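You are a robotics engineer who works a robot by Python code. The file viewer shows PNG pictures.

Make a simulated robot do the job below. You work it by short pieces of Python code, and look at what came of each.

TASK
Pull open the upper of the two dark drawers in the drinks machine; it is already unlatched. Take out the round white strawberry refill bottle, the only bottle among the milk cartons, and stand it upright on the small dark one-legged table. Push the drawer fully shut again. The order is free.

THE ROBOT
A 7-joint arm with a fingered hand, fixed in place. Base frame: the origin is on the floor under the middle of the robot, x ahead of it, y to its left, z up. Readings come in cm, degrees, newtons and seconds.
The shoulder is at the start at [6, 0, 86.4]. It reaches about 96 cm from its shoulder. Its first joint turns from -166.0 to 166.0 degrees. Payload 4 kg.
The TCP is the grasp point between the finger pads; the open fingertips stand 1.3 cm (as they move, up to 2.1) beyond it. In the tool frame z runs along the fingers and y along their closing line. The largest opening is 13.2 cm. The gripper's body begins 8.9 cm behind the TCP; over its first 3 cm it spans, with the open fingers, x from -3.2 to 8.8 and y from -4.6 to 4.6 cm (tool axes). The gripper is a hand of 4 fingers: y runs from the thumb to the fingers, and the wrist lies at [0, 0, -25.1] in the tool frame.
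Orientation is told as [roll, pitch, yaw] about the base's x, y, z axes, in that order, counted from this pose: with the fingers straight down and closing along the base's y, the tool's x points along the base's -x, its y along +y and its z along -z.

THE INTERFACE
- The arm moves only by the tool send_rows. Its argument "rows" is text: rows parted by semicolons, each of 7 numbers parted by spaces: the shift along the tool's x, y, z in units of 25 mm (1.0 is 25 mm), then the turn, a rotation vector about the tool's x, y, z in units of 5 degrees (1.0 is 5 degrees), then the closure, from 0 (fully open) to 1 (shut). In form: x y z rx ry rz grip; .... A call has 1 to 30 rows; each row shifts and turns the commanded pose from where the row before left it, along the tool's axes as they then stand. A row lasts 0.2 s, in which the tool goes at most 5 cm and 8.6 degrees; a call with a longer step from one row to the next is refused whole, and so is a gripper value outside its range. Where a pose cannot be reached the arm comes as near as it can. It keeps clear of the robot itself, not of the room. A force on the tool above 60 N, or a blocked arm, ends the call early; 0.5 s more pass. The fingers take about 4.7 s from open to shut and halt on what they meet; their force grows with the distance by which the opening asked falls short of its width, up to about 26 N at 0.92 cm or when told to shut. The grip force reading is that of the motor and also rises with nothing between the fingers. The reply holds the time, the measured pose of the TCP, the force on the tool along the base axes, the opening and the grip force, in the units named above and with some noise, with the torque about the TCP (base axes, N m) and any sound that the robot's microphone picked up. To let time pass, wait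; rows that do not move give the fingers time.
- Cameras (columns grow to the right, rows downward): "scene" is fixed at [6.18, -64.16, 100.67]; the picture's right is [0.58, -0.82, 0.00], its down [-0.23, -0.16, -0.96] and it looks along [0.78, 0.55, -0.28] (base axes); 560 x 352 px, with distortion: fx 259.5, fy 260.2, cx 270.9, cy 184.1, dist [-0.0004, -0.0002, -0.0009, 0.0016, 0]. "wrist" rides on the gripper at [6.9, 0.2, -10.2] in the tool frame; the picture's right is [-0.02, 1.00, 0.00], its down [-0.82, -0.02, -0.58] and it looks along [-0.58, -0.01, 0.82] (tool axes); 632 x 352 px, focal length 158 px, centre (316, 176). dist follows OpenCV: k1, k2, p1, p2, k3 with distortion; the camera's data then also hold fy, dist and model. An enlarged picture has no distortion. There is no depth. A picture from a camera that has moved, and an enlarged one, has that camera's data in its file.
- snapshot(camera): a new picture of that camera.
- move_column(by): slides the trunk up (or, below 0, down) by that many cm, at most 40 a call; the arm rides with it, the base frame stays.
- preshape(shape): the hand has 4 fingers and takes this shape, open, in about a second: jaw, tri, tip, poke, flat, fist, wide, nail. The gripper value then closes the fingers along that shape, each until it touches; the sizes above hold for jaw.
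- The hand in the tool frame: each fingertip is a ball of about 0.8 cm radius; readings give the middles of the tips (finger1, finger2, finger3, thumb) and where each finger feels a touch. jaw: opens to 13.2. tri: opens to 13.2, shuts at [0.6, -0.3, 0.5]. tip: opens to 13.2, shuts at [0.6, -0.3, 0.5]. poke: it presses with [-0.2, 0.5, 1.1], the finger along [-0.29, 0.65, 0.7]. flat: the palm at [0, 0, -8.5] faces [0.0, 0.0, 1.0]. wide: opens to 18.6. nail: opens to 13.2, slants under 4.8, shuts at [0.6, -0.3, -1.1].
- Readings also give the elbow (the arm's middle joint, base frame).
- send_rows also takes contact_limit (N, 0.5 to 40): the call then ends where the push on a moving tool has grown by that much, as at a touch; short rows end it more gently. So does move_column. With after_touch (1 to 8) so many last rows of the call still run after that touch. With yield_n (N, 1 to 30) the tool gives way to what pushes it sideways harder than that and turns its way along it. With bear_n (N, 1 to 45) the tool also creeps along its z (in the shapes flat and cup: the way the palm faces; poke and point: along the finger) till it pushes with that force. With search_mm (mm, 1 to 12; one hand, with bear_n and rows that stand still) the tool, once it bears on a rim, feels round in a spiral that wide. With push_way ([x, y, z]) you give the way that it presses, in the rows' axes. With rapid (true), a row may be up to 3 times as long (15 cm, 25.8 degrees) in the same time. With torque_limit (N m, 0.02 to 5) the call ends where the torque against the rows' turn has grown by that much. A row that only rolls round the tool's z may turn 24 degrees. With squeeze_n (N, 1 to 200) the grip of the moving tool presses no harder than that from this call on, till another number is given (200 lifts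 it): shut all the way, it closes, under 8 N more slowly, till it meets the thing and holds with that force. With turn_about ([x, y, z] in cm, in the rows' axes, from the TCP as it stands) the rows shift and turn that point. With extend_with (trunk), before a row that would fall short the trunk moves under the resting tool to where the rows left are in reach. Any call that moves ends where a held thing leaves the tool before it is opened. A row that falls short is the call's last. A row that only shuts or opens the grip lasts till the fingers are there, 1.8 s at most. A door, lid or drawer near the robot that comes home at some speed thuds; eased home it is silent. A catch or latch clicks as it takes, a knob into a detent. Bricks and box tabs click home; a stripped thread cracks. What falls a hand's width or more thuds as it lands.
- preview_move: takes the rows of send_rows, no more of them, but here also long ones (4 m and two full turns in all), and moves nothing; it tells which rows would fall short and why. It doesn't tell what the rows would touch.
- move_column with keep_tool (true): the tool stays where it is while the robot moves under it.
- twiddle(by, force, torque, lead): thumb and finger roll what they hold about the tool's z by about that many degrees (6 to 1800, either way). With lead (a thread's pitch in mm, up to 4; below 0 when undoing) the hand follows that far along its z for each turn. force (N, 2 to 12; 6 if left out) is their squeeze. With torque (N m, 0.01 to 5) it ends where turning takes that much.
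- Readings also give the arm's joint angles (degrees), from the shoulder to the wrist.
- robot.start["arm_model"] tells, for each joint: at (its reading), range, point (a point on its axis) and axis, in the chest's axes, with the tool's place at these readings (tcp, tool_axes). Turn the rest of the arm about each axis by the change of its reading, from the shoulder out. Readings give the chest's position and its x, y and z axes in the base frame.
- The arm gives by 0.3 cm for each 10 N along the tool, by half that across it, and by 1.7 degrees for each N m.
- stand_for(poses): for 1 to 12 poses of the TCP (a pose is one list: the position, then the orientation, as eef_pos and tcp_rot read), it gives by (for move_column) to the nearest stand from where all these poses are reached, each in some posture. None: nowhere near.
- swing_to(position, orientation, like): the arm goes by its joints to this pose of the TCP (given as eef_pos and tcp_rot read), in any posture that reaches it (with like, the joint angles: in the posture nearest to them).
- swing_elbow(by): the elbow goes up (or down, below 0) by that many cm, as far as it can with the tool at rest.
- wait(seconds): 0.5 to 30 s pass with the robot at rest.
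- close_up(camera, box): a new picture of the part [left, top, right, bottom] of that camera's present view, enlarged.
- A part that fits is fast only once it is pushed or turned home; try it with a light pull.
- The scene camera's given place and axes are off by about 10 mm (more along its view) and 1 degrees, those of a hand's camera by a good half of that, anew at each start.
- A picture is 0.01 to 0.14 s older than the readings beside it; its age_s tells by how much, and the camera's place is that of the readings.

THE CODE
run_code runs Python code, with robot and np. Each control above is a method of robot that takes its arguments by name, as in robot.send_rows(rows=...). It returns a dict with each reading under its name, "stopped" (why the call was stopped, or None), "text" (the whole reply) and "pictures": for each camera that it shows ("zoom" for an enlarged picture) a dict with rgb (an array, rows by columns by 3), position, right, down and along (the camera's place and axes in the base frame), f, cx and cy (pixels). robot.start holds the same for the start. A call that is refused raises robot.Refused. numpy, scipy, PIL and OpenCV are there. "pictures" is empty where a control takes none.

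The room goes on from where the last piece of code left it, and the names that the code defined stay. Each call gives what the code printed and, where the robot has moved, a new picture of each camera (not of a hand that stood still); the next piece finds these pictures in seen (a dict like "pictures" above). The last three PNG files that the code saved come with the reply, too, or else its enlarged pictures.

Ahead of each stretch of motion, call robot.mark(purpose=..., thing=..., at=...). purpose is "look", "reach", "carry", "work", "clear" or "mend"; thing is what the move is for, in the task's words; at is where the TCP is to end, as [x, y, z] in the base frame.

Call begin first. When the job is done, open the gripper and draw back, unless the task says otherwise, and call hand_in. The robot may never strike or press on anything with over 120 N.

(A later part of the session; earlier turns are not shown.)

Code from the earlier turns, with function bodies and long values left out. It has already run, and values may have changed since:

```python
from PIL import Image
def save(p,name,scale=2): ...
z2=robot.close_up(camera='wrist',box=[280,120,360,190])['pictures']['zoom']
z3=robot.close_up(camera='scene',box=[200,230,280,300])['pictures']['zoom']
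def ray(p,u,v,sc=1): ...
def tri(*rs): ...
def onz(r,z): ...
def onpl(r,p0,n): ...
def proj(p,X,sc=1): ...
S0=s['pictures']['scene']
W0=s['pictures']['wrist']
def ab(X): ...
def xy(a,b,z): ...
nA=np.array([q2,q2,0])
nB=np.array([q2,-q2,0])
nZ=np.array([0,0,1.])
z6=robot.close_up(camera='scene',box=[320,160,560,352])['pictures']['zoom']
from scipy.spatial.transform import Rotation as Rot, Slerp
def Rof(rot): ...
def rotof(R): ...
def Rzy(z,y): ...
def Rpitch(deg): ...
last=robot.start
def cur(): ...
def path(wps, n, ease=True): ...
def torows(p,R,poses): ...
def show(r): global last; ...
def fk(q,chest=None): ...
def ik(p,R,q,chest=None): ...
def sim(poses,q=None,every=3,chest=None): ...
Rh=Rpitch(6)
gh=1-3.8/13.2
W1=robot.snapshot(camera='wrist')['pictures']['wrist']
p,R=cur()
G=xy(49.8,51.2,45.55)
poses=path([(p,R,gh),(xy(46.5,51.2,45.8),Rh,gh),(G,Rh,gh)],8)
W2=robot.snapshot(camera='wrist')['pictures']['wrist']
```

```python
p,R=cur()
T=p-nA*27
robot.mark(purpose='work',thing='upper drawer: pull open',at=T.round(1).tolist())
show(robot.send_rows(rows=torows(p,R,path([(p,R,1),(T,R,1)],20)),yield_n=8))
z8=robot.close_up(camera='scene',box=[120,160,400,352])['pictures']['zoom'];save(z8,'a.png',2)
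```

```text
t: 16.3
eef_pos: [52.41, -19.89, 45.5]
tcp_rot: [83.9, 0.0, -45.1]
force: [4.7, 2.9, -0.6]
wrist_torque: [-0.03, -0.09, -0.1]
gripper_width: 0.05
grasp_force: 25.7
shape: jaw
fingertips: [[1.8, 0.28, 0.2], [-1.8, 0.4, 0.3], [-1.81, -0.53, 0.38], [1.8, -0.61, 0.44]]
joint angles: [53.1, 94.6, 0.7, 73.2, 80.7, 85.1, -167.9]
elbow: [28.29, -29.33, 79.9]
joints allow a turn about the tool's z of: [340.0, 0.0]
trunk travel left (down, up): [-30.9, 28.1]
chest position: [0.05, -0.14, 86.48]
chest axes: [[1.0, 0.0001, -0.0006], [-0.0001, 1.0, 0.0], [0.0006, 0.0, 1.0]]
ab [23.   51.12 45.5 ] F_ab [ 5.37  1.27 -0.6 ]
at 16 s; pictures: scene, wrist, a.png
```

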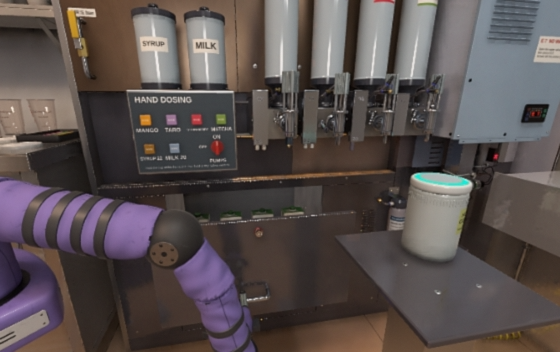

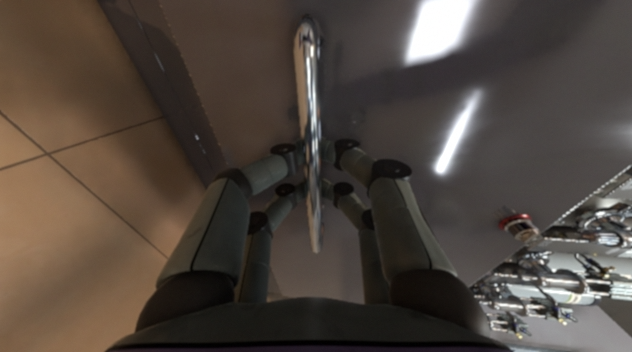

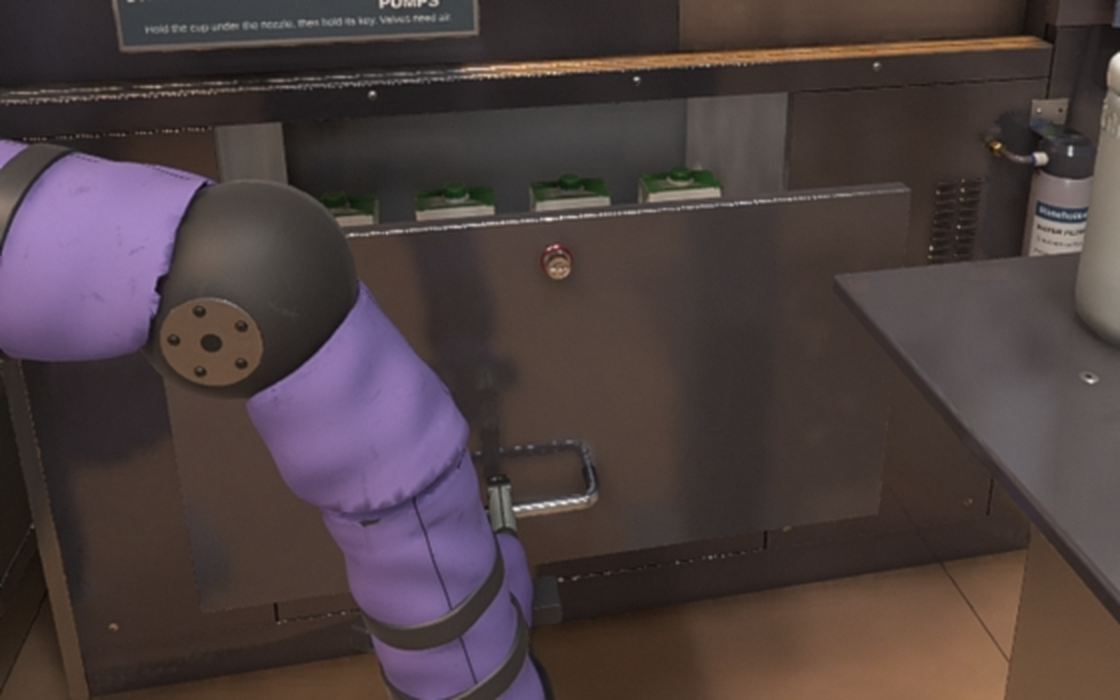

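```python
p,R=cur()
T=p-nA*19
robot.mark(purpose='work',thing='upper drawer: pull open',at=T.round(1).tolist())
show(robot.send_rows(rows=torows(p,R,path([(p,R,1),(T,R,1)],19,ease=False)),contact_limit=9))
z8=robot.close_up(camera='scene',box=[120,160,400,352])['pictures']['zoom'];save(z8,'a.png',2)
```

```text
t: 20.0
eef_pos: [47.82, -24.39, 45.41]
tcp_rot: [84.0, 0.1, -45.1]
force: [2.7, 2.8, 0.6]
wrist_torque: [-0.02, -0.03, -0.07]
gripper_width: 0.04
grasp_force: 26.6
shape: jaw
fingertips: [[1.8, 0.28, 0.2], [-1.78, 0.32, 0.27], [-1.81, -0.53, 0.38], [1.8, -0.61, 0.44]]
joint angles: [58.6, 95.5, -2.3, 69.8, 76.2, 89.7, -166.3]
elbow: [24.53, -31.16, 79.22]
joints allow a turn about the tool's z of: [340.0, -10.0]
trunk travel left (down, up): [-31.0, 28.0]
chest position: [0.03, -0.14, 86.49]
chest axes: [[1.0, 0.0001, -0.0004], [-0.0001, 1.0, 0.0], [0.0004, 0.0, 1.0]]
stopped in row 8: the force on the tool changed by as much as was asked; the commanded pose now lies on the row's line, as far along as the tool got
ab [16.57 51.06 45.41] F_ab [ 3.89 -0.07  0.6 ]
at 20 s; pictures: scene, wrist, a.png
```

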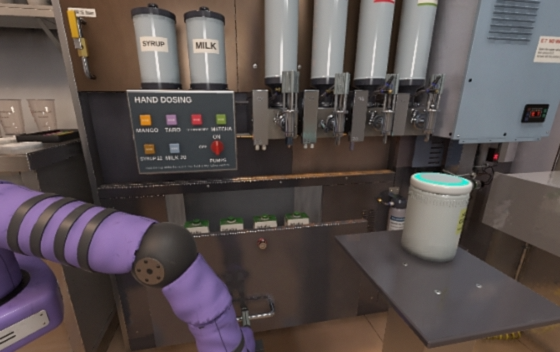

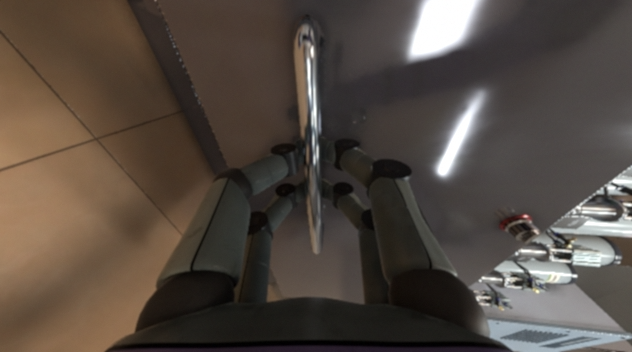

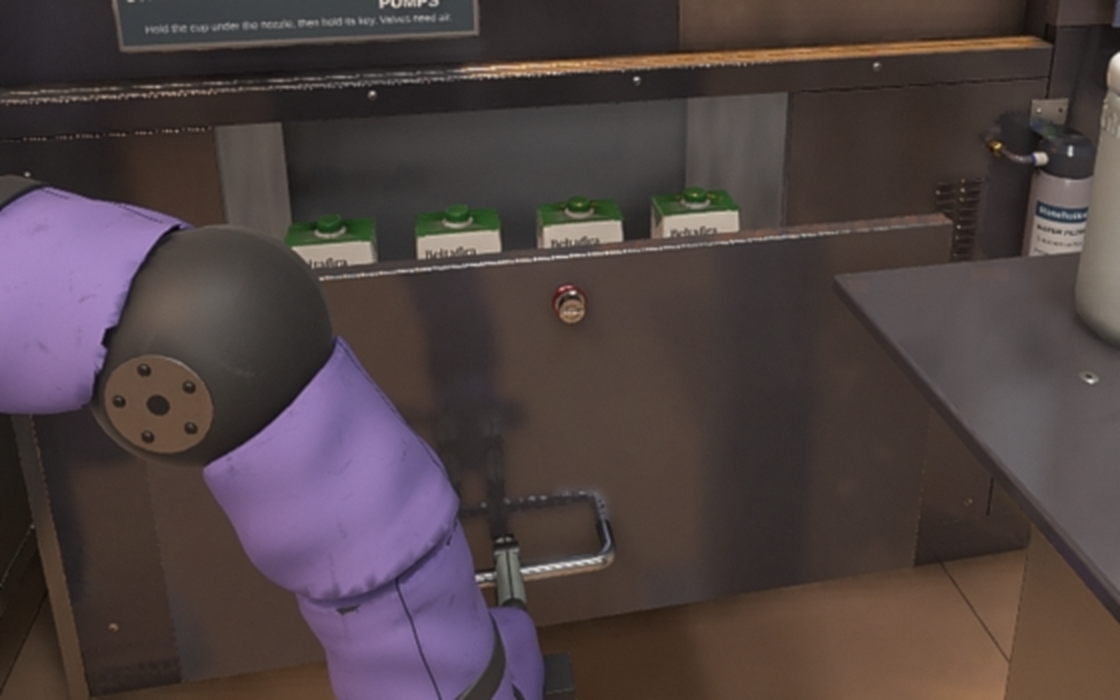

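```python
p,R=cur()
wps=[(p,R,gh),(xy(11.5,51,47),Rpitch(9),gh),(xy(10,51,62),Rpitch(35),gh),(xy(13,50.5,77),Rpitch(62),.62),(xy(26,50,80),Rpitch(85),.52)]
poses=path(wps,24)
sim(poses)
rows=torows(p,R,poses)
t=robot.preview_move(rows=rows)['text'];print(t)
if t.startswith('every'):
    robot.mark(purpose='clear',thing='handle of the upper drawer',at=xy(11.5,51,47).round(1).tolist())
    r=robot.send_rows(rows='0 0 0 0 0 0 %.3f'%gh);show(r)
    if r['gripper_width']>3:
        p,R=cur();wps[0]=(p,R,gh)
        robot.mark(purpose='reach',thing='strawberry refill bottle',at=wps[-1][0].round(1).tolist())
        show(robot.send_rows(rows=torows(p,R,path(wps,24))))
        W3=robot.snapshot(camera='wrist')['pictures']['wrist'];save(W3,'a.png',2.5)
        z9=robot.close_up(camera='scene',box=[120,60,400,280])['pictures']['zoom'];save(z9,'b.png',2)
```

```text
0 tcp [16. 51. 45.] q [  59.   96.   -3.   70.   76.   90. -166.] el [-5. 40. 79.] wr [-9. 51. 48.] 0.0
3 tcp [11. 51. 47.] q [  61.   92.   -6.   72.   74.   91. -166.] el [-7. 40. 82.] wr [-13.  51.  51.] 0.0
6 tcp [10. 51. 53.] q [  57.   75.  -11.   89.   73.   83. -167.] el [-4. 40. 93.] wr [-13.  51.  63.] 0.0
9 tcp [10. 51. 62.] q [  50.   56.  -17.  102.   70.   76. -161.] el [  0.  37. 104.] wr [-11.  51.  76.] 0.0
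12 tcp [11. 51. 70.] q [  40.   41.  -24.  107.   63.   70. -148.] el [  5.  31. 112.] wr [-6. 51. 88.] 0.0
15 tcp [13. 51. 76.] q [  27.   29.  -30.  107.   50.   65. -129.] el [  9.  25. 117.] wr [-0. 51. 98.] 0.0
18 tcp [17. 50. 79.] q [  12.   25.  -34.  104.   37.   60. -109.] el [ 13.  21. 119.] wr [ 10.  50. 103.] 0.0
21 tcp [24. 50. 80.] q [ -2.  28. -37.  97.  27.  61. -89.] el [ 17.  20. 118.] wr [ 21.  50. 105.] 0.0
23 tcp [26. 50. 80.] q [ -5.  30. -37.  95.  25.  62. -85.] el [ 19.  19. 117.] wr [ 24.  50. 105.] 0.0
every row is in reach
fingertips at the last pose, as now bent (base frame): [[52.6, -15.5, 80.1], [55.1, -18.1, 80.0], [54.6, -18.6, 79.8], [51.9, -16.2, 79.8]]
t: 21.1
eef_pos: [47.64, -24.49, 45.65]
tcp_rot: [84.0, 0.1, -45.1]
force: [0.2, -0.9, 0.5]
mean force: [0.94, 1.01, -1.01]
wrist_torque: [0.01, -0.01, -0.01]
gripper_width: 3.82
grasp_force: 0.0
shape: jaw
fingertips: [[1.85, 2.69, 0.49], [-1.72, 2.74, 0.5], [-1.77, -2.71, 0.49], [1.8, -2.75, 0.5]]
joint angles: [58.7, 95.3, -2.4, 70.0, 76.1, 89.8, -166.1]
elbow: [24.83, -31.59, 79.21]
joints allow a turn about the tool's z of: [340.0, -10.0]
trunk travel left (down, up): [-31.0, 28.0]
chest position: [0.01, -0.15, 86.49]
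chest axes: [[1.0, 0.0001, -0.0002], [-0.0001, 1.0, 0.0001], [0.0002, -0.0001, 1.0]]
ab [16.37 51.   45.65] F_ab [-0.49  0.78  0.5 ]
t: 26.4
eef_pos: [53.9, -16.99, 79.93]
tcp_rot: [4.8, 0.0, -44.8]
force: [0.0, 0.6, 0.1]
wrist_torque: [0.01, 0.01, -0.02]
gripper_width: 6.26
grasp_force: 0.1
shape: jaw
fingertips: [[1.79, 3.88, 0.52], [-1.81, 3.96, 0.52], [-1.83, -3.92, 0.56], [1.83, -3.87, 0.53]]
joint angles: [-4.8, 29.7, -37.0, 94.3, 25.2, 62.1, -85.5]
elbow: [27.04, -0.6, 116.9]
joints allow a turn about the tool's z of: [290.0, -100.0]
trunk travel left (down, up): [-31.0, 28.0]
chest position: [0.01, -0.14, 86.5]
chest axes: [[1.0, 0.0001, -0.0001], [-0.0001, 1.0, 0.0001], [0.0001, -0.0001, 1.0]]
ab [26.1  50.13 79.93] F_ab [ 0.42 -0.42  0.1 ]
at 26 s; pictures: scene, wrist, a.png, b.png
```

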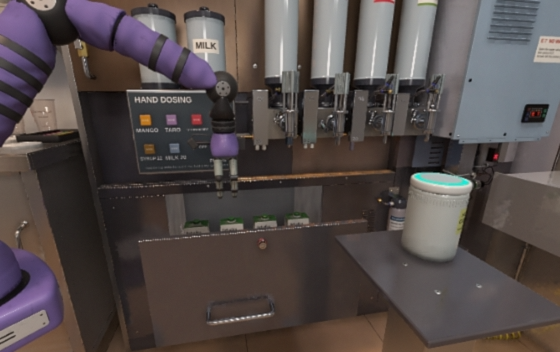

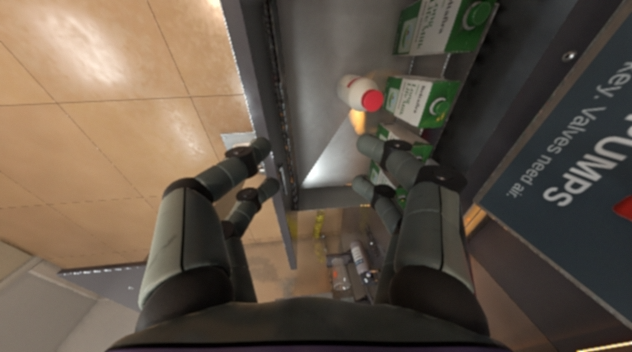

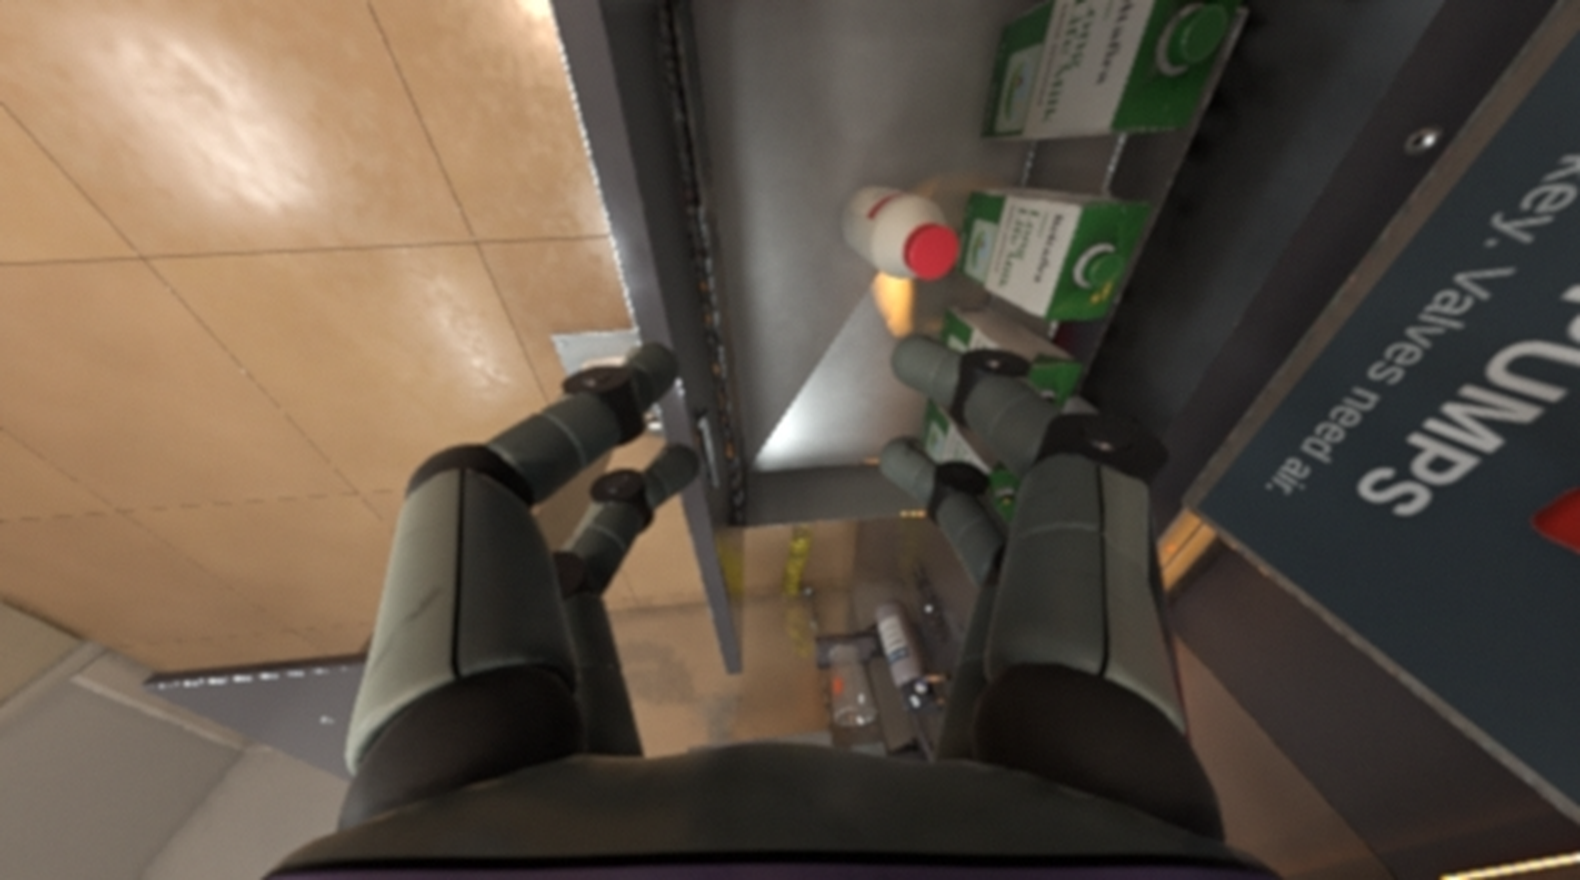

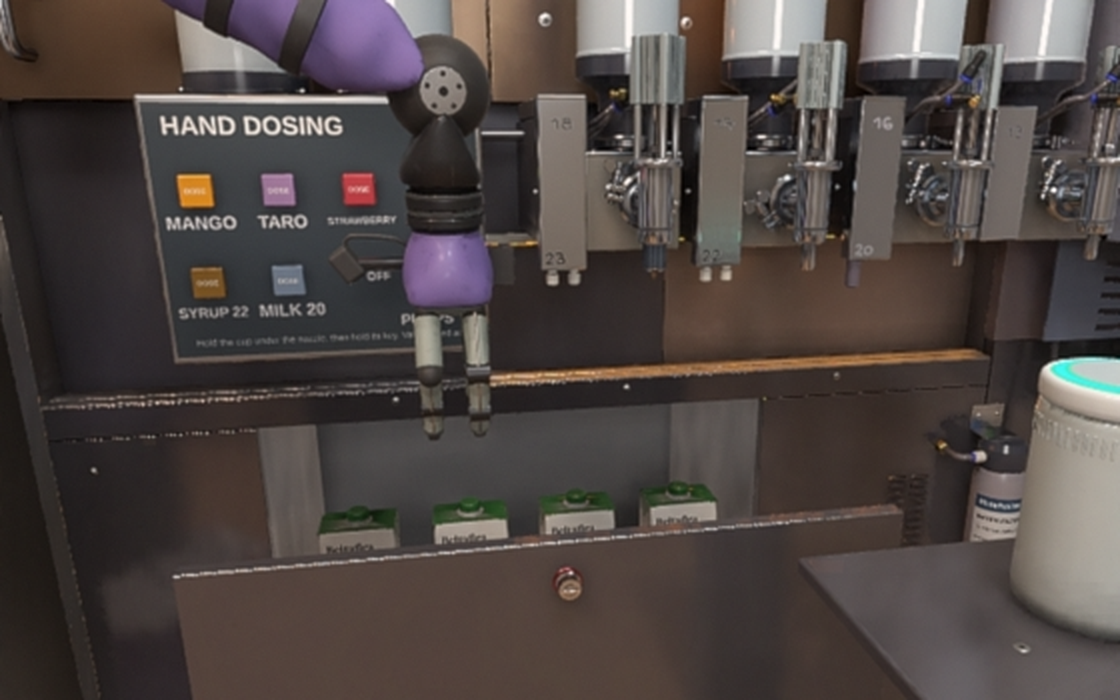

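```python
z10=robot.close_up(camera='wrist',box=[320,55,470,140])['pictures']['zoom'];save(z10,'a.png',2.5)
for n,a,b in [('cap1',(358,510),(1199,30)),('cap2',(471,502),(1103,270)),('panelBR',(482,352),(1188,503)),('screw',(395,400),(1423,139)),('front TR',(897,508),(734,672))]:
    x,e=tri(ray(z9,*a,2),ray(W3,*b,2.5));print(n,ab(x),e)
for z in (39,41,43): print(z,'carton foot',ab(onz(ray(W3,968,195,2.5),z)),ab(onz(ray(W3,983,137,2.5),z)),'bottle foot',ab(onz(ray(W3,877,222,2.5),z)))
for z in (52,54,56,58,60): print(z,'cap',ab(onz(ray(W3,933,253,2.5),z)))
for z in (58,60): print(z,'carton top',ab(onz(ray(W3,1083,204,2.5),z)),ab(onz(ray(W3,1048,318,2.5),z)),ab(onz(ray(W3,1149,204,2.5),z)))
```

```text
cap1 [51.52 37.47 60.32] [0.0, 0.0]
cap2 [51.75 50.48 60.2 ] [0.11, 0.11]
panelBR [38.73 52.27 81.88] [0.14, 0.14]
screw [50.03 42.81 73.98] [0.11, 0.11]
front TR [20.14 86.92 70.18] [0.51, 0.51]
39 carton foot [50.08 46.66 39.  ] [50.46 41.41 39.  ] bottle foot [39.75 49.02 39.  ]
41 carton foot [49.11 46.52 41.  ] [49.48 41.47 41.  ] bottle foot [39.18 48.78 41.  ]
43 carton foot [48.15 46.37 43.  ] [48.5  41.53 43.  ] bottle foot [38.62 48.55 43.  ]
52 cap [41.57 50.17 52.  ]
54 cap [40.73 49.79 54.  ]
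56 cap [39.88 49.42 56.  ]
58 cap [39.03 49.04 58.  ]
60 cap [38.18 48.67 60.  ]
58 carton top [49.91 46.14 58.  ] [50.32 54.68 58.  ] [55.19 46.31 58.  ]
60 carton top [48.38 45.94 60.  ] [48.77 53.95 60.  ] [53.34 46.1  60.  ]
at 26 s; pictures: a.png
```

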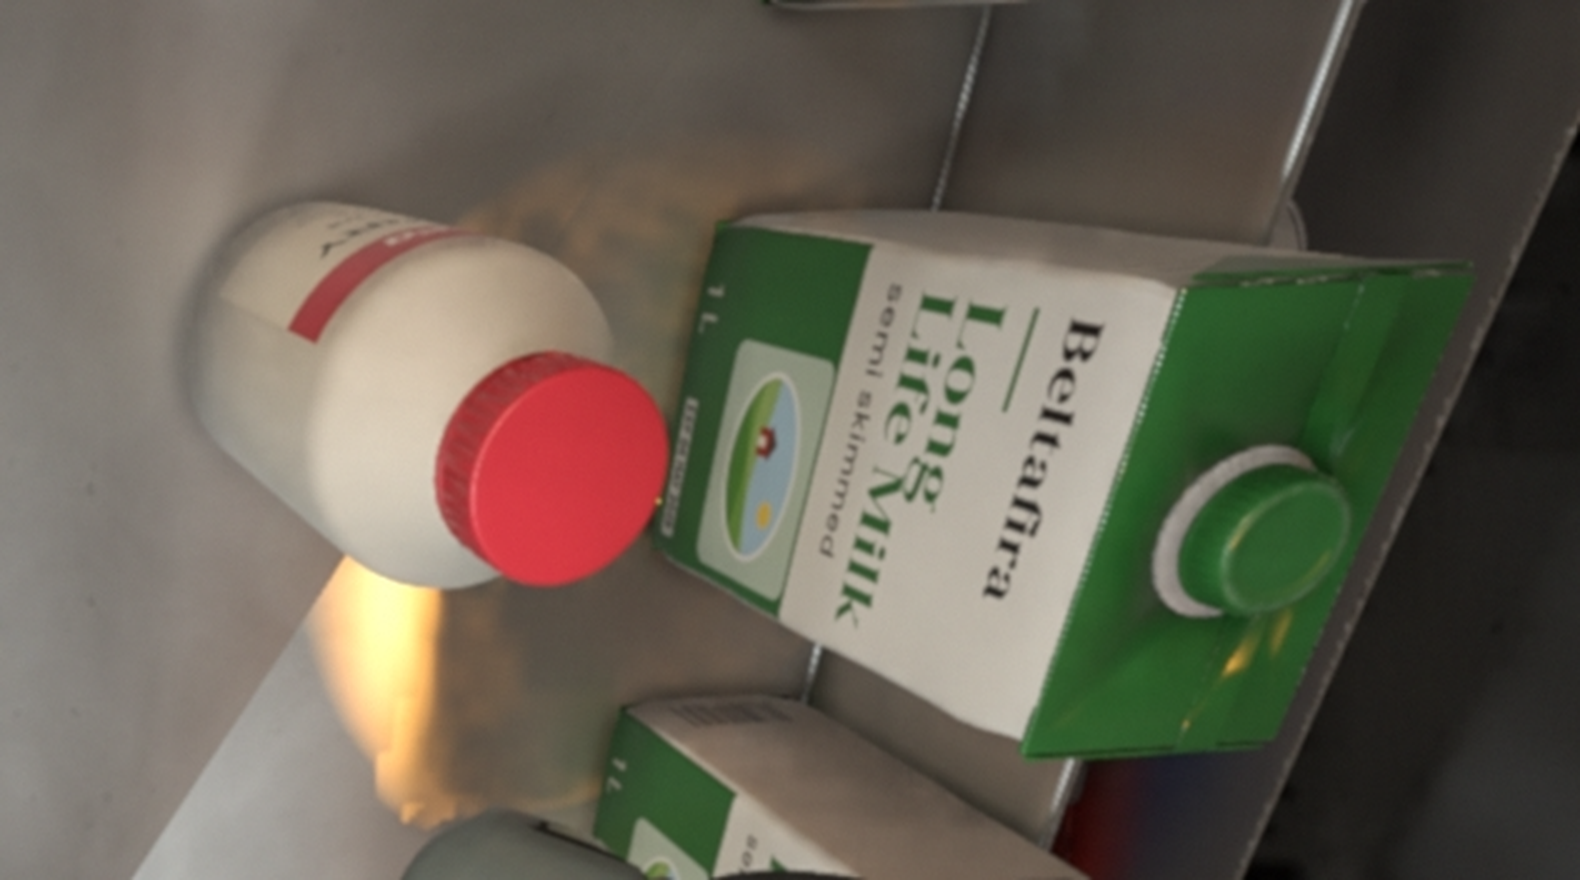

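```python
from PIL import ImageDraw
def overlay(p,circles,name,sc=2.5,pts=()):
    im=Image.fromarray(np.asarray(p['rgb']).astype(np.uint8));im=im.resize((int(im.width*sc),int(im.height*sc)),Image.LANCZOS);d=ImageDraw.Draw(im)
    for a,b,z,r in circles:
        d.line([tuple(proj(p,xy(a+r*np.cos(t),b+r*np.sin(t),z),sc)) for t in np.linspace(0,2*np.pi,60)],fill=(0,255,255),width=1)
    for X in pts:
        u,v=proj(p,X,sc);d.ellipse([u-3,v-3,u+3,v+3],outline=(255,255,0))
    im.save(name)
for z in (54,55,56,57): print(ab(onz(ray(z10,569,472,2.5),z)))
c=ab(onz(ray(z10,569,472,2.5),55.5))
overlay(z10,[(c[0],c[1],55.5,2.1),(c[0],c[1],53.7,2.15),(c[0],c[1],49.5,3.75),(c[0],c[1],39.8,3.75)],'a.png')
for n,a,b in [('knob',(543,368),(706,540))]:
    x,e=tri(ray(S0,*a,2.5),ray(W0,*b,2.5));print(n,ab(x),e)
overlay(z6,[(-2.5,86.8,88.6,5),(-2.5,86.8,74.3,5),(-13,79,74.1,3.8)],'b.png',1.5)
z11=robot.close_up(camera='scene',box=[180,70,300,205])['pictures']['zoom'];save(z11,'c.png',2.5)
```

```text
[40.86 49.73 54.  ]
[40.43 49.54 55.  ]
[40.01 49.36 56.  ]
[39.58 49.17 57.  ]
knob [37.66 46.96 89.27] [0.26, 0.26]
at 26 s; pictures: a.png, b.png, c.png
```

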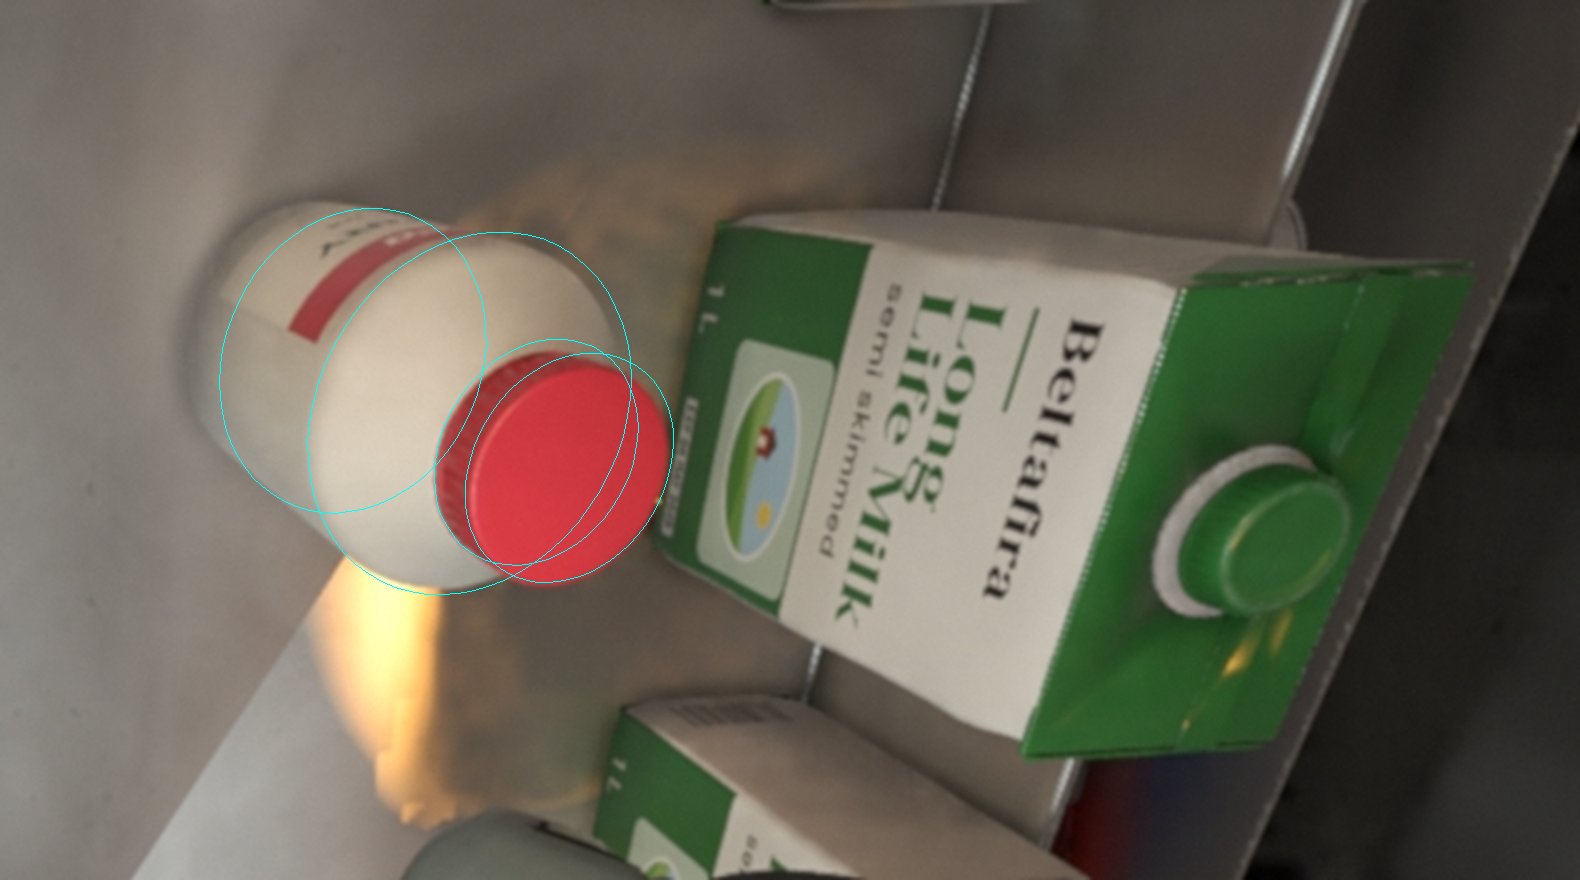

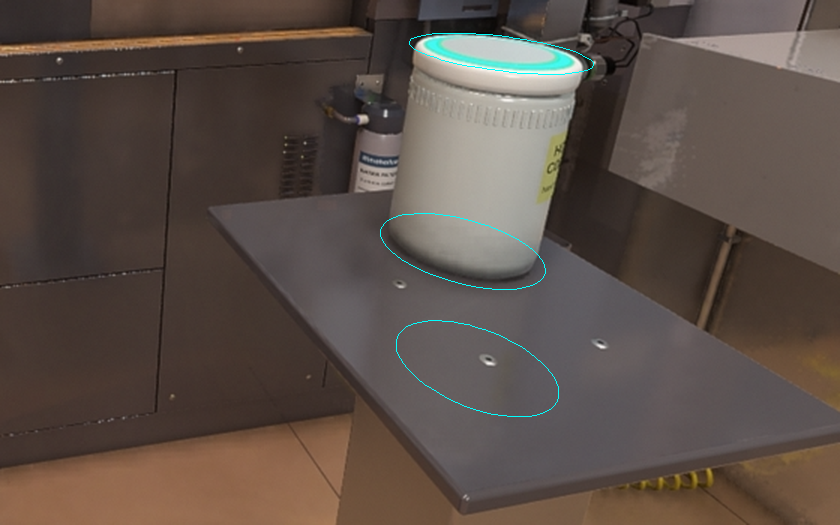

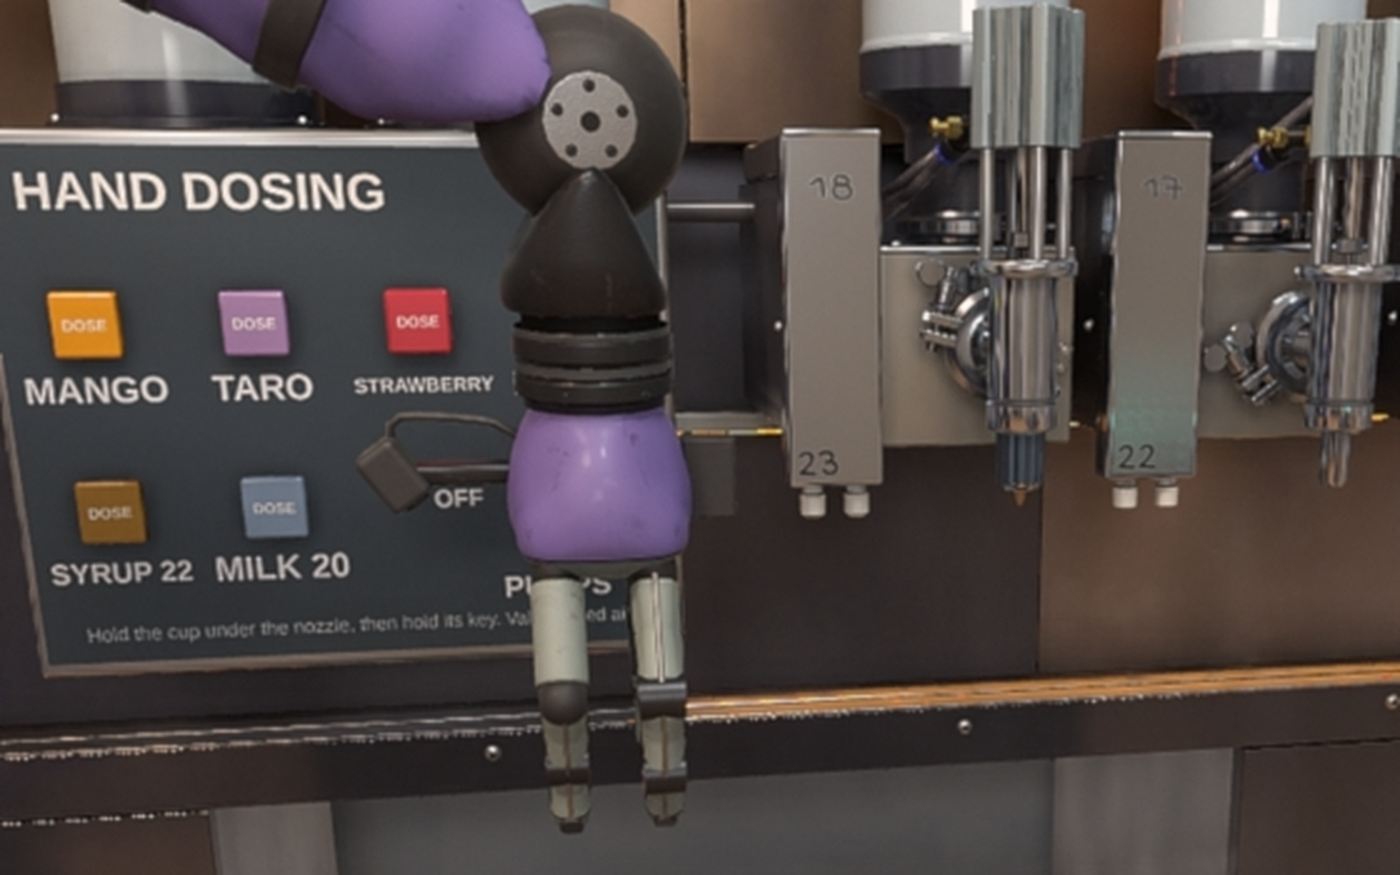

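```python
OB={'panel':([38.7,23.8,81.9],[60,53,105.3]),'buttons':([37.5,26,87.3],[40,51,99]),'knob':([35.8,44.3,86.8],[40,49.5,92]),'nozzles':([38,56,85.5],[60,110,140]),'tanks':([39,24,105],[60,53,130]),
'ledge':([49.8,5,70],[70,115,76]),'front':([19.2,27.5,37],[22,87,70.4]),'cartons':([49.7,33,39],[58,82,61]),'table':([-20.6,71.5,73],[7,94.5,74.2]),'jar':([-7,82.2,74],[2.2,91.4,88.8])}
def handpts(g):
    w=13.2*(1-g)/2+.8
    L=[((sx*1.8,sy*w,.5),.8) for sx in(-1,1) for sy in(-1,1)]+[((sx*1.8,sy*(4+.4*w),-4),1.3) for sx in(-1,1) for sy in(-1,1)]
    return L+[((0,1.5,-11),3.5),((0,-1.5,-11),3.5),((7.4,0,-11.3),2),((6.5,0,-13.5),1),((-4.3,0,-11.5),1.9),((0,0,-16),3),((0,0,-20),3.3),((0,0,-25.1),4.3)]
def clear(poses,extra=(),q=None,chest=None,gfix=None):
    q=last['joint angles'] if q is None else q;best={}
    for i,(p,R,g) in enumerate(poses):
        q,e=ik(p,R,q,chest);pts=fk(q,chest)[2]
        S=[(p+R@np.array(c),r,'h%d'%k) for k,(c,r) in enumerate(handpts(g if gfix is None else gfix))]+[(p+R@np.array(c),r,'held') for c,r in extra]
        S+=[(pts[5]+(pts[3]-pts[5])*t,4.5+2*t,'fore') for t in np.linspace(0,1,8)]+[(pts[1]+(pts[3]-pts[1])*t,6.5,'upper') for t in np.linspace(0,1,6)]
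        for X,r,nm in S:
            Y=ab(X)
            for o,(lo,hi) in OB.items():
                d=np.linalg.norm(Y-np.clip(Y,lo,hi))-r
                if o not in best or d<best[o][0]: best[o]=(round(float(d),1),i,nm)
    print({o:v for o,v in best.items() if v[0]<10})
def Rlean(deg):
    t=np.radians(deg);return Rzy(nA*np.sin(t)-nZ*np.cos(t),nB)
Rg=Rlean(17)
p,R=cur();go=1-10.5/13.2
sl=Slerp([0,1],Rot.from_matrix([R,Rg]))
wps=[(p,R,.5),(xy(29.3,50,72),sl(.45).as_matrix(),.38),(xy(32,49.5,65.5),sl(.8).as_matrix(),.27),(xy(35.8,49.2,61),Rg,go)]
poses=path(wps,18)
sim(poses);clear(poses)
rows=torows(p,R,poses);print(robot.preview_move(rows=rows)['text'])
```

```text
0 tcp [26. 50. 80.] q [ -5.  30. -37.  94.  26.  62. -84.] el [ 19.  20. 117.] wr [ 24.  50. 105.] 0.0
3 tcp [27. 50. 77.] q [ -5.  33. -38.  95.  30.  61. -75.] el [ 20.  21. 116.] wr [ 24.  51. 102.] 0.0
6 tcp [29. 50. 74.] q [ -6.  38. -39.  96.  38.  58. -61.] el [ 22.  22. 114.] wr [25. 51. 98.] 0.0
9 tcp [30. 50. 70.] q [ -6.  42. -39.  98.  47.  55. -48.] el [ 23.  23. 112.] wr [25. 51. 94.] 0.0
12 tcp [32. 50. 66.] q [ -7.  46. -38. 100.  56.  52. -35.] el [ 25.  24. 110.] wr [26. 50. 90.] 0.0
15 tcp [35. 49. 62.] q [ -8.  50. -37. 100.  64.  48. -23.] el [ 27.  24. 108.] wr [28. 49. 86.] 0.0
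17 tcp [36. 49. 61.] q [ -9.  52. -36.  99.  66.  47. -21.] el [ 28.  24. 107.] wr [28. 49. 85.] 0.0
{'panel': (2.3, 11, 'h10'), 'buttons': (3.8, 17, 'fore'), 'knob': (2.7, 17, 'fore'), 'nozzles': (6.3, 2, 'h5'), 'tanks': (4.8, 17, 'fore'), 'ledge': (8.2, 17, 'h10'), 'front': (1.7, 7, 'h0')}
every row is in reach
fingertips at the last pose, as now bent (base frame): [[64.1, -10.9, 61.1], [61.7, -13.3, 60.1], [56.2, -7.8, 60.1], [58.6, -5.3, 61.1]]
at 26 s; pictures: scene, wrist
```

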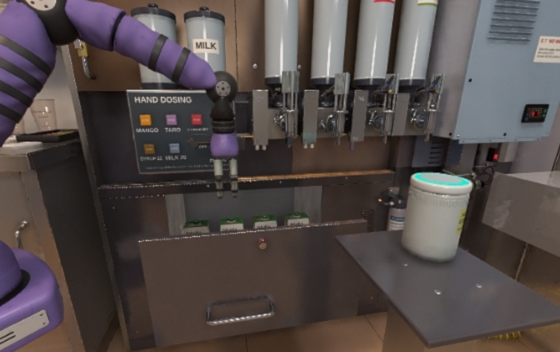

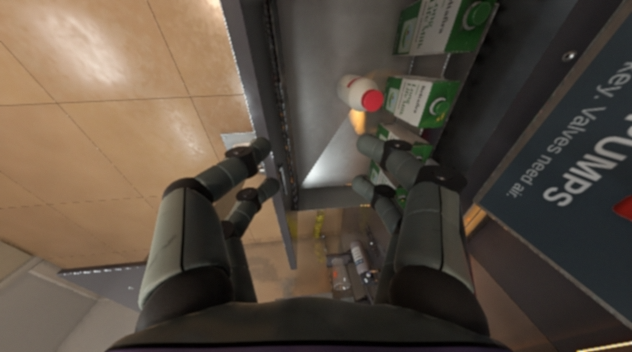

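```python
p,R=cur()
qup,e=ik(p,R,[20,24,0,94,0,62,-150]);print(qup,ab(fk(qup)[2][3]))
for lean in (17,23):
  Rg=Rlean(lean);sl=Slerp([0,1],Rot.from_matrix([R,Rg]))
  wps=[(p,R,.52),(xy(29.3,50,74),sl(.22).as_matrix(),.5),(xy(32.5,49.5,64.5),sl(.6).as_matrix(),.33),(xy(35.5,49.2,60),Rg,go)]
  poses=path(wps,18)+path([wps[-1],(xy(39.6,49.2,49),Rg,go)],6)
  for nm,q in (('now',None),('up',qup)):
    print(lean,nm);sim(poses,q,every=100);clear(poses,q=q)
```

```text
[-11.14  32.8  -46.8   94.24  31.28  64.32 -90.07] [ 21.03  18.97 116.2 ]
17 now
0 tcp [26. 50. 80.] q [ -5.  30. -37.  94.  26.  62. -84.] el [ 19.  20. 117.] wr [ 24.  50. 105.] 0.0
23 tcp [40. 49. 49.] q [ -6.  66. -28.  91.  75.  40. -24.] el [30. 28. 98.] wr [32. 49. 73.] 0.0
{'panel': (1.8, 23, 'fore'), 'buttons': (0.6, 23, 'fore'), 'knob': (1.1, 20, 'fore'), 'nozzles': (6.1, 2, 'h5'), 'tanks': (3.6, 20, 'fore'), 'ledge': (6.8, 20, 'h10'), 'front': (1.7, 7, 'h4'), 'cartons': (4.4, 23, 'h10')}
17 up
0 tcp [26. 50. 80.] q [-11.  33. -47.  94.  32.  64. -89.] el [ 21.  19. 116.] wr [ 24.  50. 105.] 0.0
23 tcp [40. 49. 49.] q [-11.  69. -35.  91.  81.  45. -26.] el [32. 26. 97.] wr [32. 49. 73.] 0.0
{'panel': (-0.1, 23, 'fore'), 'buttons': (-1.3, 23, 'fore'), 'knob': (0.9, 20, 'fore'), 'nozzles': (6.1, 2, 'h5'), 'tanks': (2.2, 20, 'upper'), 'ledge': (6.8, 20, 'h10'), 'front': (1.7, 7, 'h4'), 'cartons': (4.4, 23, 'h10')}
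23 now
0 tcp [26. 50. 80.] q [ -5.  30. -37.  94.  26.  62. -84.] el [ 19.  20. 117.] wr [ 24.  50. 105.] 0.0
23 tcp [40. 49. 49.] q [ -1.  65. -23.  93.  82.  39. -35.] el [28. 30. 99.] wr [30. 49. 72.] 0.0
{'panel': (3.5, 8, 'h10'), 'buttons': (2.6, 23, 'fore'), 'knob': (2.7, 22, 'fore'), 'nozzles': (6.1, 2, 'h5'), 'tanks': (5.4, 21, 'upper'), 'ledge': (8.1, 20, 'h10'), 'front': (1.5, 7, 'h4'), 'cartons': (5.8, 23, 'h10')}
23 up
0 tcp [26. 50. 80.] q [-11.  33. -47.  94.  32.  64. -89.] el [ 21.  19. 116.] wr [ 24.  50. 105.] 0.0
23 tcp [40. 49. 49.] q [ -6.  68. -31.  93.  88.  45. -36.] el [31. 28. 98.] wr [30. 49. 72.] 0.0
{'panel': (1.6, 23, 'fore'), 'buttons': (0.4, 23, 'fore'), 'knob': (2.5, 21, 'fore'), 'nozzles': (6.1, 2, 'h5'), 'tanks': (3.5, 20, 'fore'), 'ledge': (8.1, 20, 'h10'), 'front': (1.5, 7, 'h4'), 'cartons': (5.8, 23, 'h10')}
at 26 s; pictures: none, as the robot has not moved
```

```python
qup,e=ik(p,R,[19.5,24,0,94,-5,62,-63]);print(qup,ab(fk(qup)[2][3]),ab(fk(last['joint angles'])[2][3]))
for lean in (17,21):
  Rg=Rlean(lean);sl=Slerp([0,1],Rot.from_matrix([R,Rg]))
  wps=[(p,R,.52),(xy(30,50,74),sl(.22).as_matrix(),.5),(xy(33,49.5,65),sl(.6).as_matrix(),.33),(xy(35.8,49.2,60),Rg,go)]
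  poses=path(wps,18)+path([wps[-1],(xy(39.6,49.2,49),Rg,go)],6)
  print(lean);sim(poses,qup,every=6);clear(poses,q=qup)
```

```text
[ 23.72  25.71   2.94  94.25   3.67  58.2  -68.19] [ 11.36  22.36 118.2 ] [ 18.65  19.57 117.14]
17
0 tcp [26. 50. 80.] q [ 23.  26.   3.  94.   4.  58. -67.] el [ 12.  23. 118.] wr [ 24.  50. 105.] 0.0
6 tcp [31. 50. 70.] q [ 18.  36.  -1.  96.  13.  47. -40.] el [ 15.  26. 114.] wr [27. 51. 95.] 0.0
12 tcp [34. 49. 62.] q [ 15.  44.  -4.  98.  29.  36. -15.] el [ 18.  29. 110.] wr [28. 50. 86.] 0.0
18 tcp [36. 49. 59.] q [13. 48. -4. 99. 38. 30. -3.] el [ 20.  30. 109.] wr [29. 49. 83.] 0.01
23 tcp [40. 49. 49.] q [12. 62. -1. 91. 41. 23. -5.] el [ 23.  33. 101.] wr [32. 49. 73.] 0.0
{'panel': (2.4, 8, 'h10'), 'buttons': (4.1, 5, 'h10'), 'knob': (2.5, 5, 'h10'), 'nozzles': (5.8, 2, 'h5'), 'tanks': (8.9, 3, 'fore'), 'ledge': (6.7, 20, 'h10'), 'front': (2.4, 7, 'h4'), 'cartons': (4.4, 23, 'h10')}
21
0 tcp [26. 50. 80.] q [ 23.  26.   3.  94.   4.  58. -67.] el [ 12.  23. 118.] wr [ 24.  50. 105.] 0.0
6 tcp [31. 50. 70.] q [ 19.  36.  -0.  96.  15.  47. -42.] el [ 15.  27. 114.] wr [27. 51. 95.] 0.0
12 tcp [34. 49. 62.] q [ 18.  44.  -1.  99.  32.  35. -20.] el [ 17.  30. 110.] wr [27. 50. 86.] 0.0
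18 tcp [36. 49. 59.] q [ 18.  47.  -0. 101.  42.  29. -10.] el [ 18.  31. 109.] wr [27. 49. 83.] 0.01
23 tcp [40. 49. 49.] q [ 17.  62.   4.  92.  45.  21. -13.] el [ 20.  35. 101.] wr [31. 49. 72.] 0.0
{'panel': (2.6, 8, 'h10'), 'buttons': (4.3, 5, 'h10'), 'knob': (2.6, 5, 'h10'), 'nozzles': (5.8, 2, 'h5'), 'tanks': (9.2, 3, 'fore'), 'ledge': (7.5, 20, 'h10'), 'front': (2.3, 7, 'h4'), 'cartons': (5.3, 23, 'h10')}
at 26 s; pictures: none, as the robot has not moved
```

```python
robot.mark(purpose='reach',thing='strawberry refill bottle',at=xy(39.6,49.2,49).round(1).tolist())
show(robot.swing_elbow(by=2))
p,R=cur()
Rg=Rlean(19);sl=Slerp([0,1],Rot.from_matrix([R,Rg]))
wps=[(p,R,.53),(xy(29.8,50,74.5),sl(.15).as_matrix(),.53),(xy(33.3,49.5,65.5),sl(.5).as_matrix(),.36),(xy(35.8,49.2,60),Rg,go)]
poses=path(wps,18)
full=poses+path([wps[-1],(xy(39.6,49.2,49),Rg,go)],6)
sim(full,every=6);clear(full)
```

```text
t: 27.1
eef_pos: [53.88, -17.03, 79.92]
tcp_rot: [4.8, 0.0, -44.8]
force: [-0.1, 0.4, 0.6]
wrist_torque: [0.01, -0.01, -0.05]
gripper_width: 6.26
grasp_force: 0.0
shape: jaw
fingertips: [[1.79, 3.88, 0.52], [-1.81, 3.96, 0.52], [-1.83, -3.92, 0.56], [1.83, -3.87, 0.53]]
joint angles: [2.2, 27.6, -26.9, 94.3, 19.4, 60.5, -80.9]
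elbow: [25.94, -2.44, 117.72]
trunk travel left (down, up): [-31.0, 28.0]
chest position: [0.11, -0.05, 86.44]
chest axes: [[1.0, 0.0001, -0.0001], [-0.0001, 1.0, 0.0002], [0.0001, -0.0002, 1.0]]
ab [26.06 50.14 79.92] F_ab [ 0.21 -0.35  0.6 ]
0 tcp [26. 50. 79.] q [  2.  28. -27.  94.  20.  60. -80.] el [ 17.  20. 117.] wr [ 24.  50. 104.] 0.01
6 tcp [32. 50. 68.] q [ -0.  41. -26.  96.  36.  51. -56.] el [ 22.  24. 112.] wr [28. 51. 93.] 0.0
12 tcp [35. 49. 61.] q [ -0.  48. -25.  98.  54.  44. -33.] el [ 24.  26. 109.] wr [28. 50. 86.] 0.0
18 tcp [36. 49. 59.] q [ -1.  50. -25. 100.  63.  40. -22.] el [ 25.  27. 107.] wr [28. 49. 83.] 0.01
23 tcp [40. 49. 49.] q [  1.  64. -18.  92.  70.  34. -25.] el [ 28.  30. 100.] wr [31. 49. 73.] 0.0
{'panel': (2.6, 7, 'h10'), 'buttons': (2.6, 23, 'fore'), 'knob': (1.9, 23, 'fore'), 'nozzles': (5.7, 4, 'h8'), 'tanks': (5.9, 21, 'fore'), 'ledge': (7.1, 20, 'h10'), 'front': (2.6, 6, 'h4'), 'cartons': (4.9, 23, 'h10')}
at 27 s; pictures: scene, wrist
```

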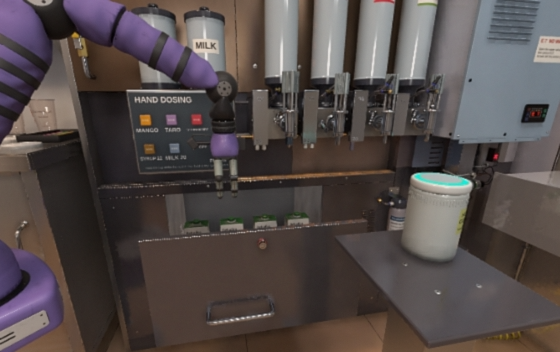

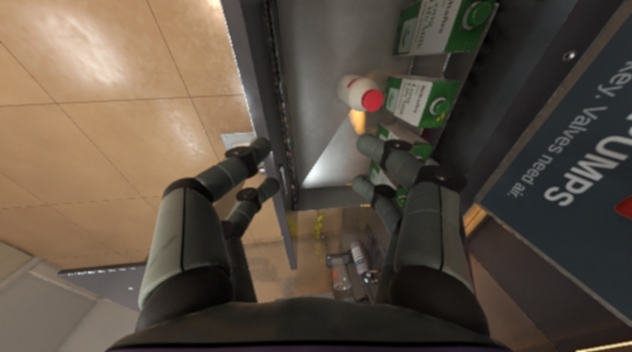

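```python
Rg=Rlean(24);sl=Slerp([0,1],Rot.from_matrix([R,Rg]))
wps=[(p,R,.53),(xy(29.8,50,74.5),sl(.15).as_matrix(),.53),(xy(33.4,49.5,65.5),sl(.5).as_matrix(),.36),(xy(36.3,49.2,60),Rg,go)]
poses=path(wps,18)
full=poses+path([wps[-1],(xy(39.6,49.2,49),Rg,go)],6)
sim(full,every=6);clear(full)
rows=torows(p,R,poses)
print(max(np.linalg.norm([float(x) for x in r.split()[3:6]])*5 for r in rows.split(';')))
```

```text
0 tcp [26. 50. 79.] q [  2.  28. -27.  94.  20.  60. -80.] el [ 17.  20. 117.] wr [ 24.  50. 104.] 0.01
6 tcp [32. 50. 68.] q [  1.  41. -25.  96.  37.  51. -58.] el [ 22.  25. 112.] wr [27. 51. 93.] 0.0
12 tcp [35. 49. 61.] q [  3.  48. -23.  99.  57.  44. -38.] el [ 23.  27. 109.] wr [27. 50. 85.] 0.0
18 tcp [37. 49. 59.] q [  4.  50. -21. 102.  68.  40. -29.] el [ 23.  28. 108.] wr [26. 49. 82.] 0.01
23 tcp [40. 49. 49.] q [  5.  63. -14.  94.  76.  33. -35.] el [ 26.  32. 100.] wr [29. 49. 72.] 0.0
{'panel': (2.8, 7, 'h10'), 'buttons': (4.3, 3, 'h8'), 'knob': (2.7, 3, 'h8'), 'nozzles': (5.8, 4, 'h8'), 'tanks': (7.7, 21, 'fore'), 'ledge': (7.9, 20, 'h10'), 'front': (2.5, 6, 'h4'), 'cartons': (6.0, 23, 'h10')}
6.463823191424717
at 27 s; pictures: none, as the robot has not moved
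```

```python
robot.mark(purpose='reach',thing='strawberry refill bottle',at=xy(39.6,49.2,49).round(1).tolist())
show(robot.send_rows(rows=rows))
W4=robot.snapshot(camera='wrist')['pictures']['wrist'];save(W4,'a.png',2.5)
z12=robot.close_up(camera='wrist',box=[196,0,436,200])['pictures']['zoom']
overlay(z12,[(39.6,49.2,57,1.95),(39.6,49.2,55.3,1.95),(39.6,49.2,50.5,3.6),(39.6,49.2,39.8,3.6)],'b.png')
z13=robot.close_up(camera='scene',box=[100,60,380,280])['pictures']['zoom'];save(z13,'c.png',2)
```

```text
t: 31.2
eef_pos: [60.35, -8.99, 60.12]
tcp_rot: [0.1, 24.1, -135.2]
force: [0.4, 0.8, 0.4]
wrist_torque: [0.01, -0.05, -0.02]
gripper_width: 10.2
grasp_force: 0.0
shape: jaw
fingertips: [[1.77, 5.95, 0.53], [-1.83, 6.03, 0.62], [-1.78, -5.96, 0.55], [1.76, -6.08, 0.53]]
joint angles: [4.5, 48.2, -19.8, 102.1, 66.6, 39.4, -27.8]
elbow: [35.58, -3.77, 108.27]
joints allow a turn about the tool's z of: [200.0, -250.0]
trunk travel left (down, up): [-31.0, 28.0]
chest position: [-0.08, -0.05, 86.43]
chest axes: [[1.0, 0.0001, -0.0002], [-0.0001, 1.0, 0.0], [0.0002, 0.0, 1.0]]
ab [36.32 49.03 60.12] F_ab [ 0.85 -0.28  0.4 ]
at 31 s; pictures: scene, wrist, a.png, b.png, c.png
```

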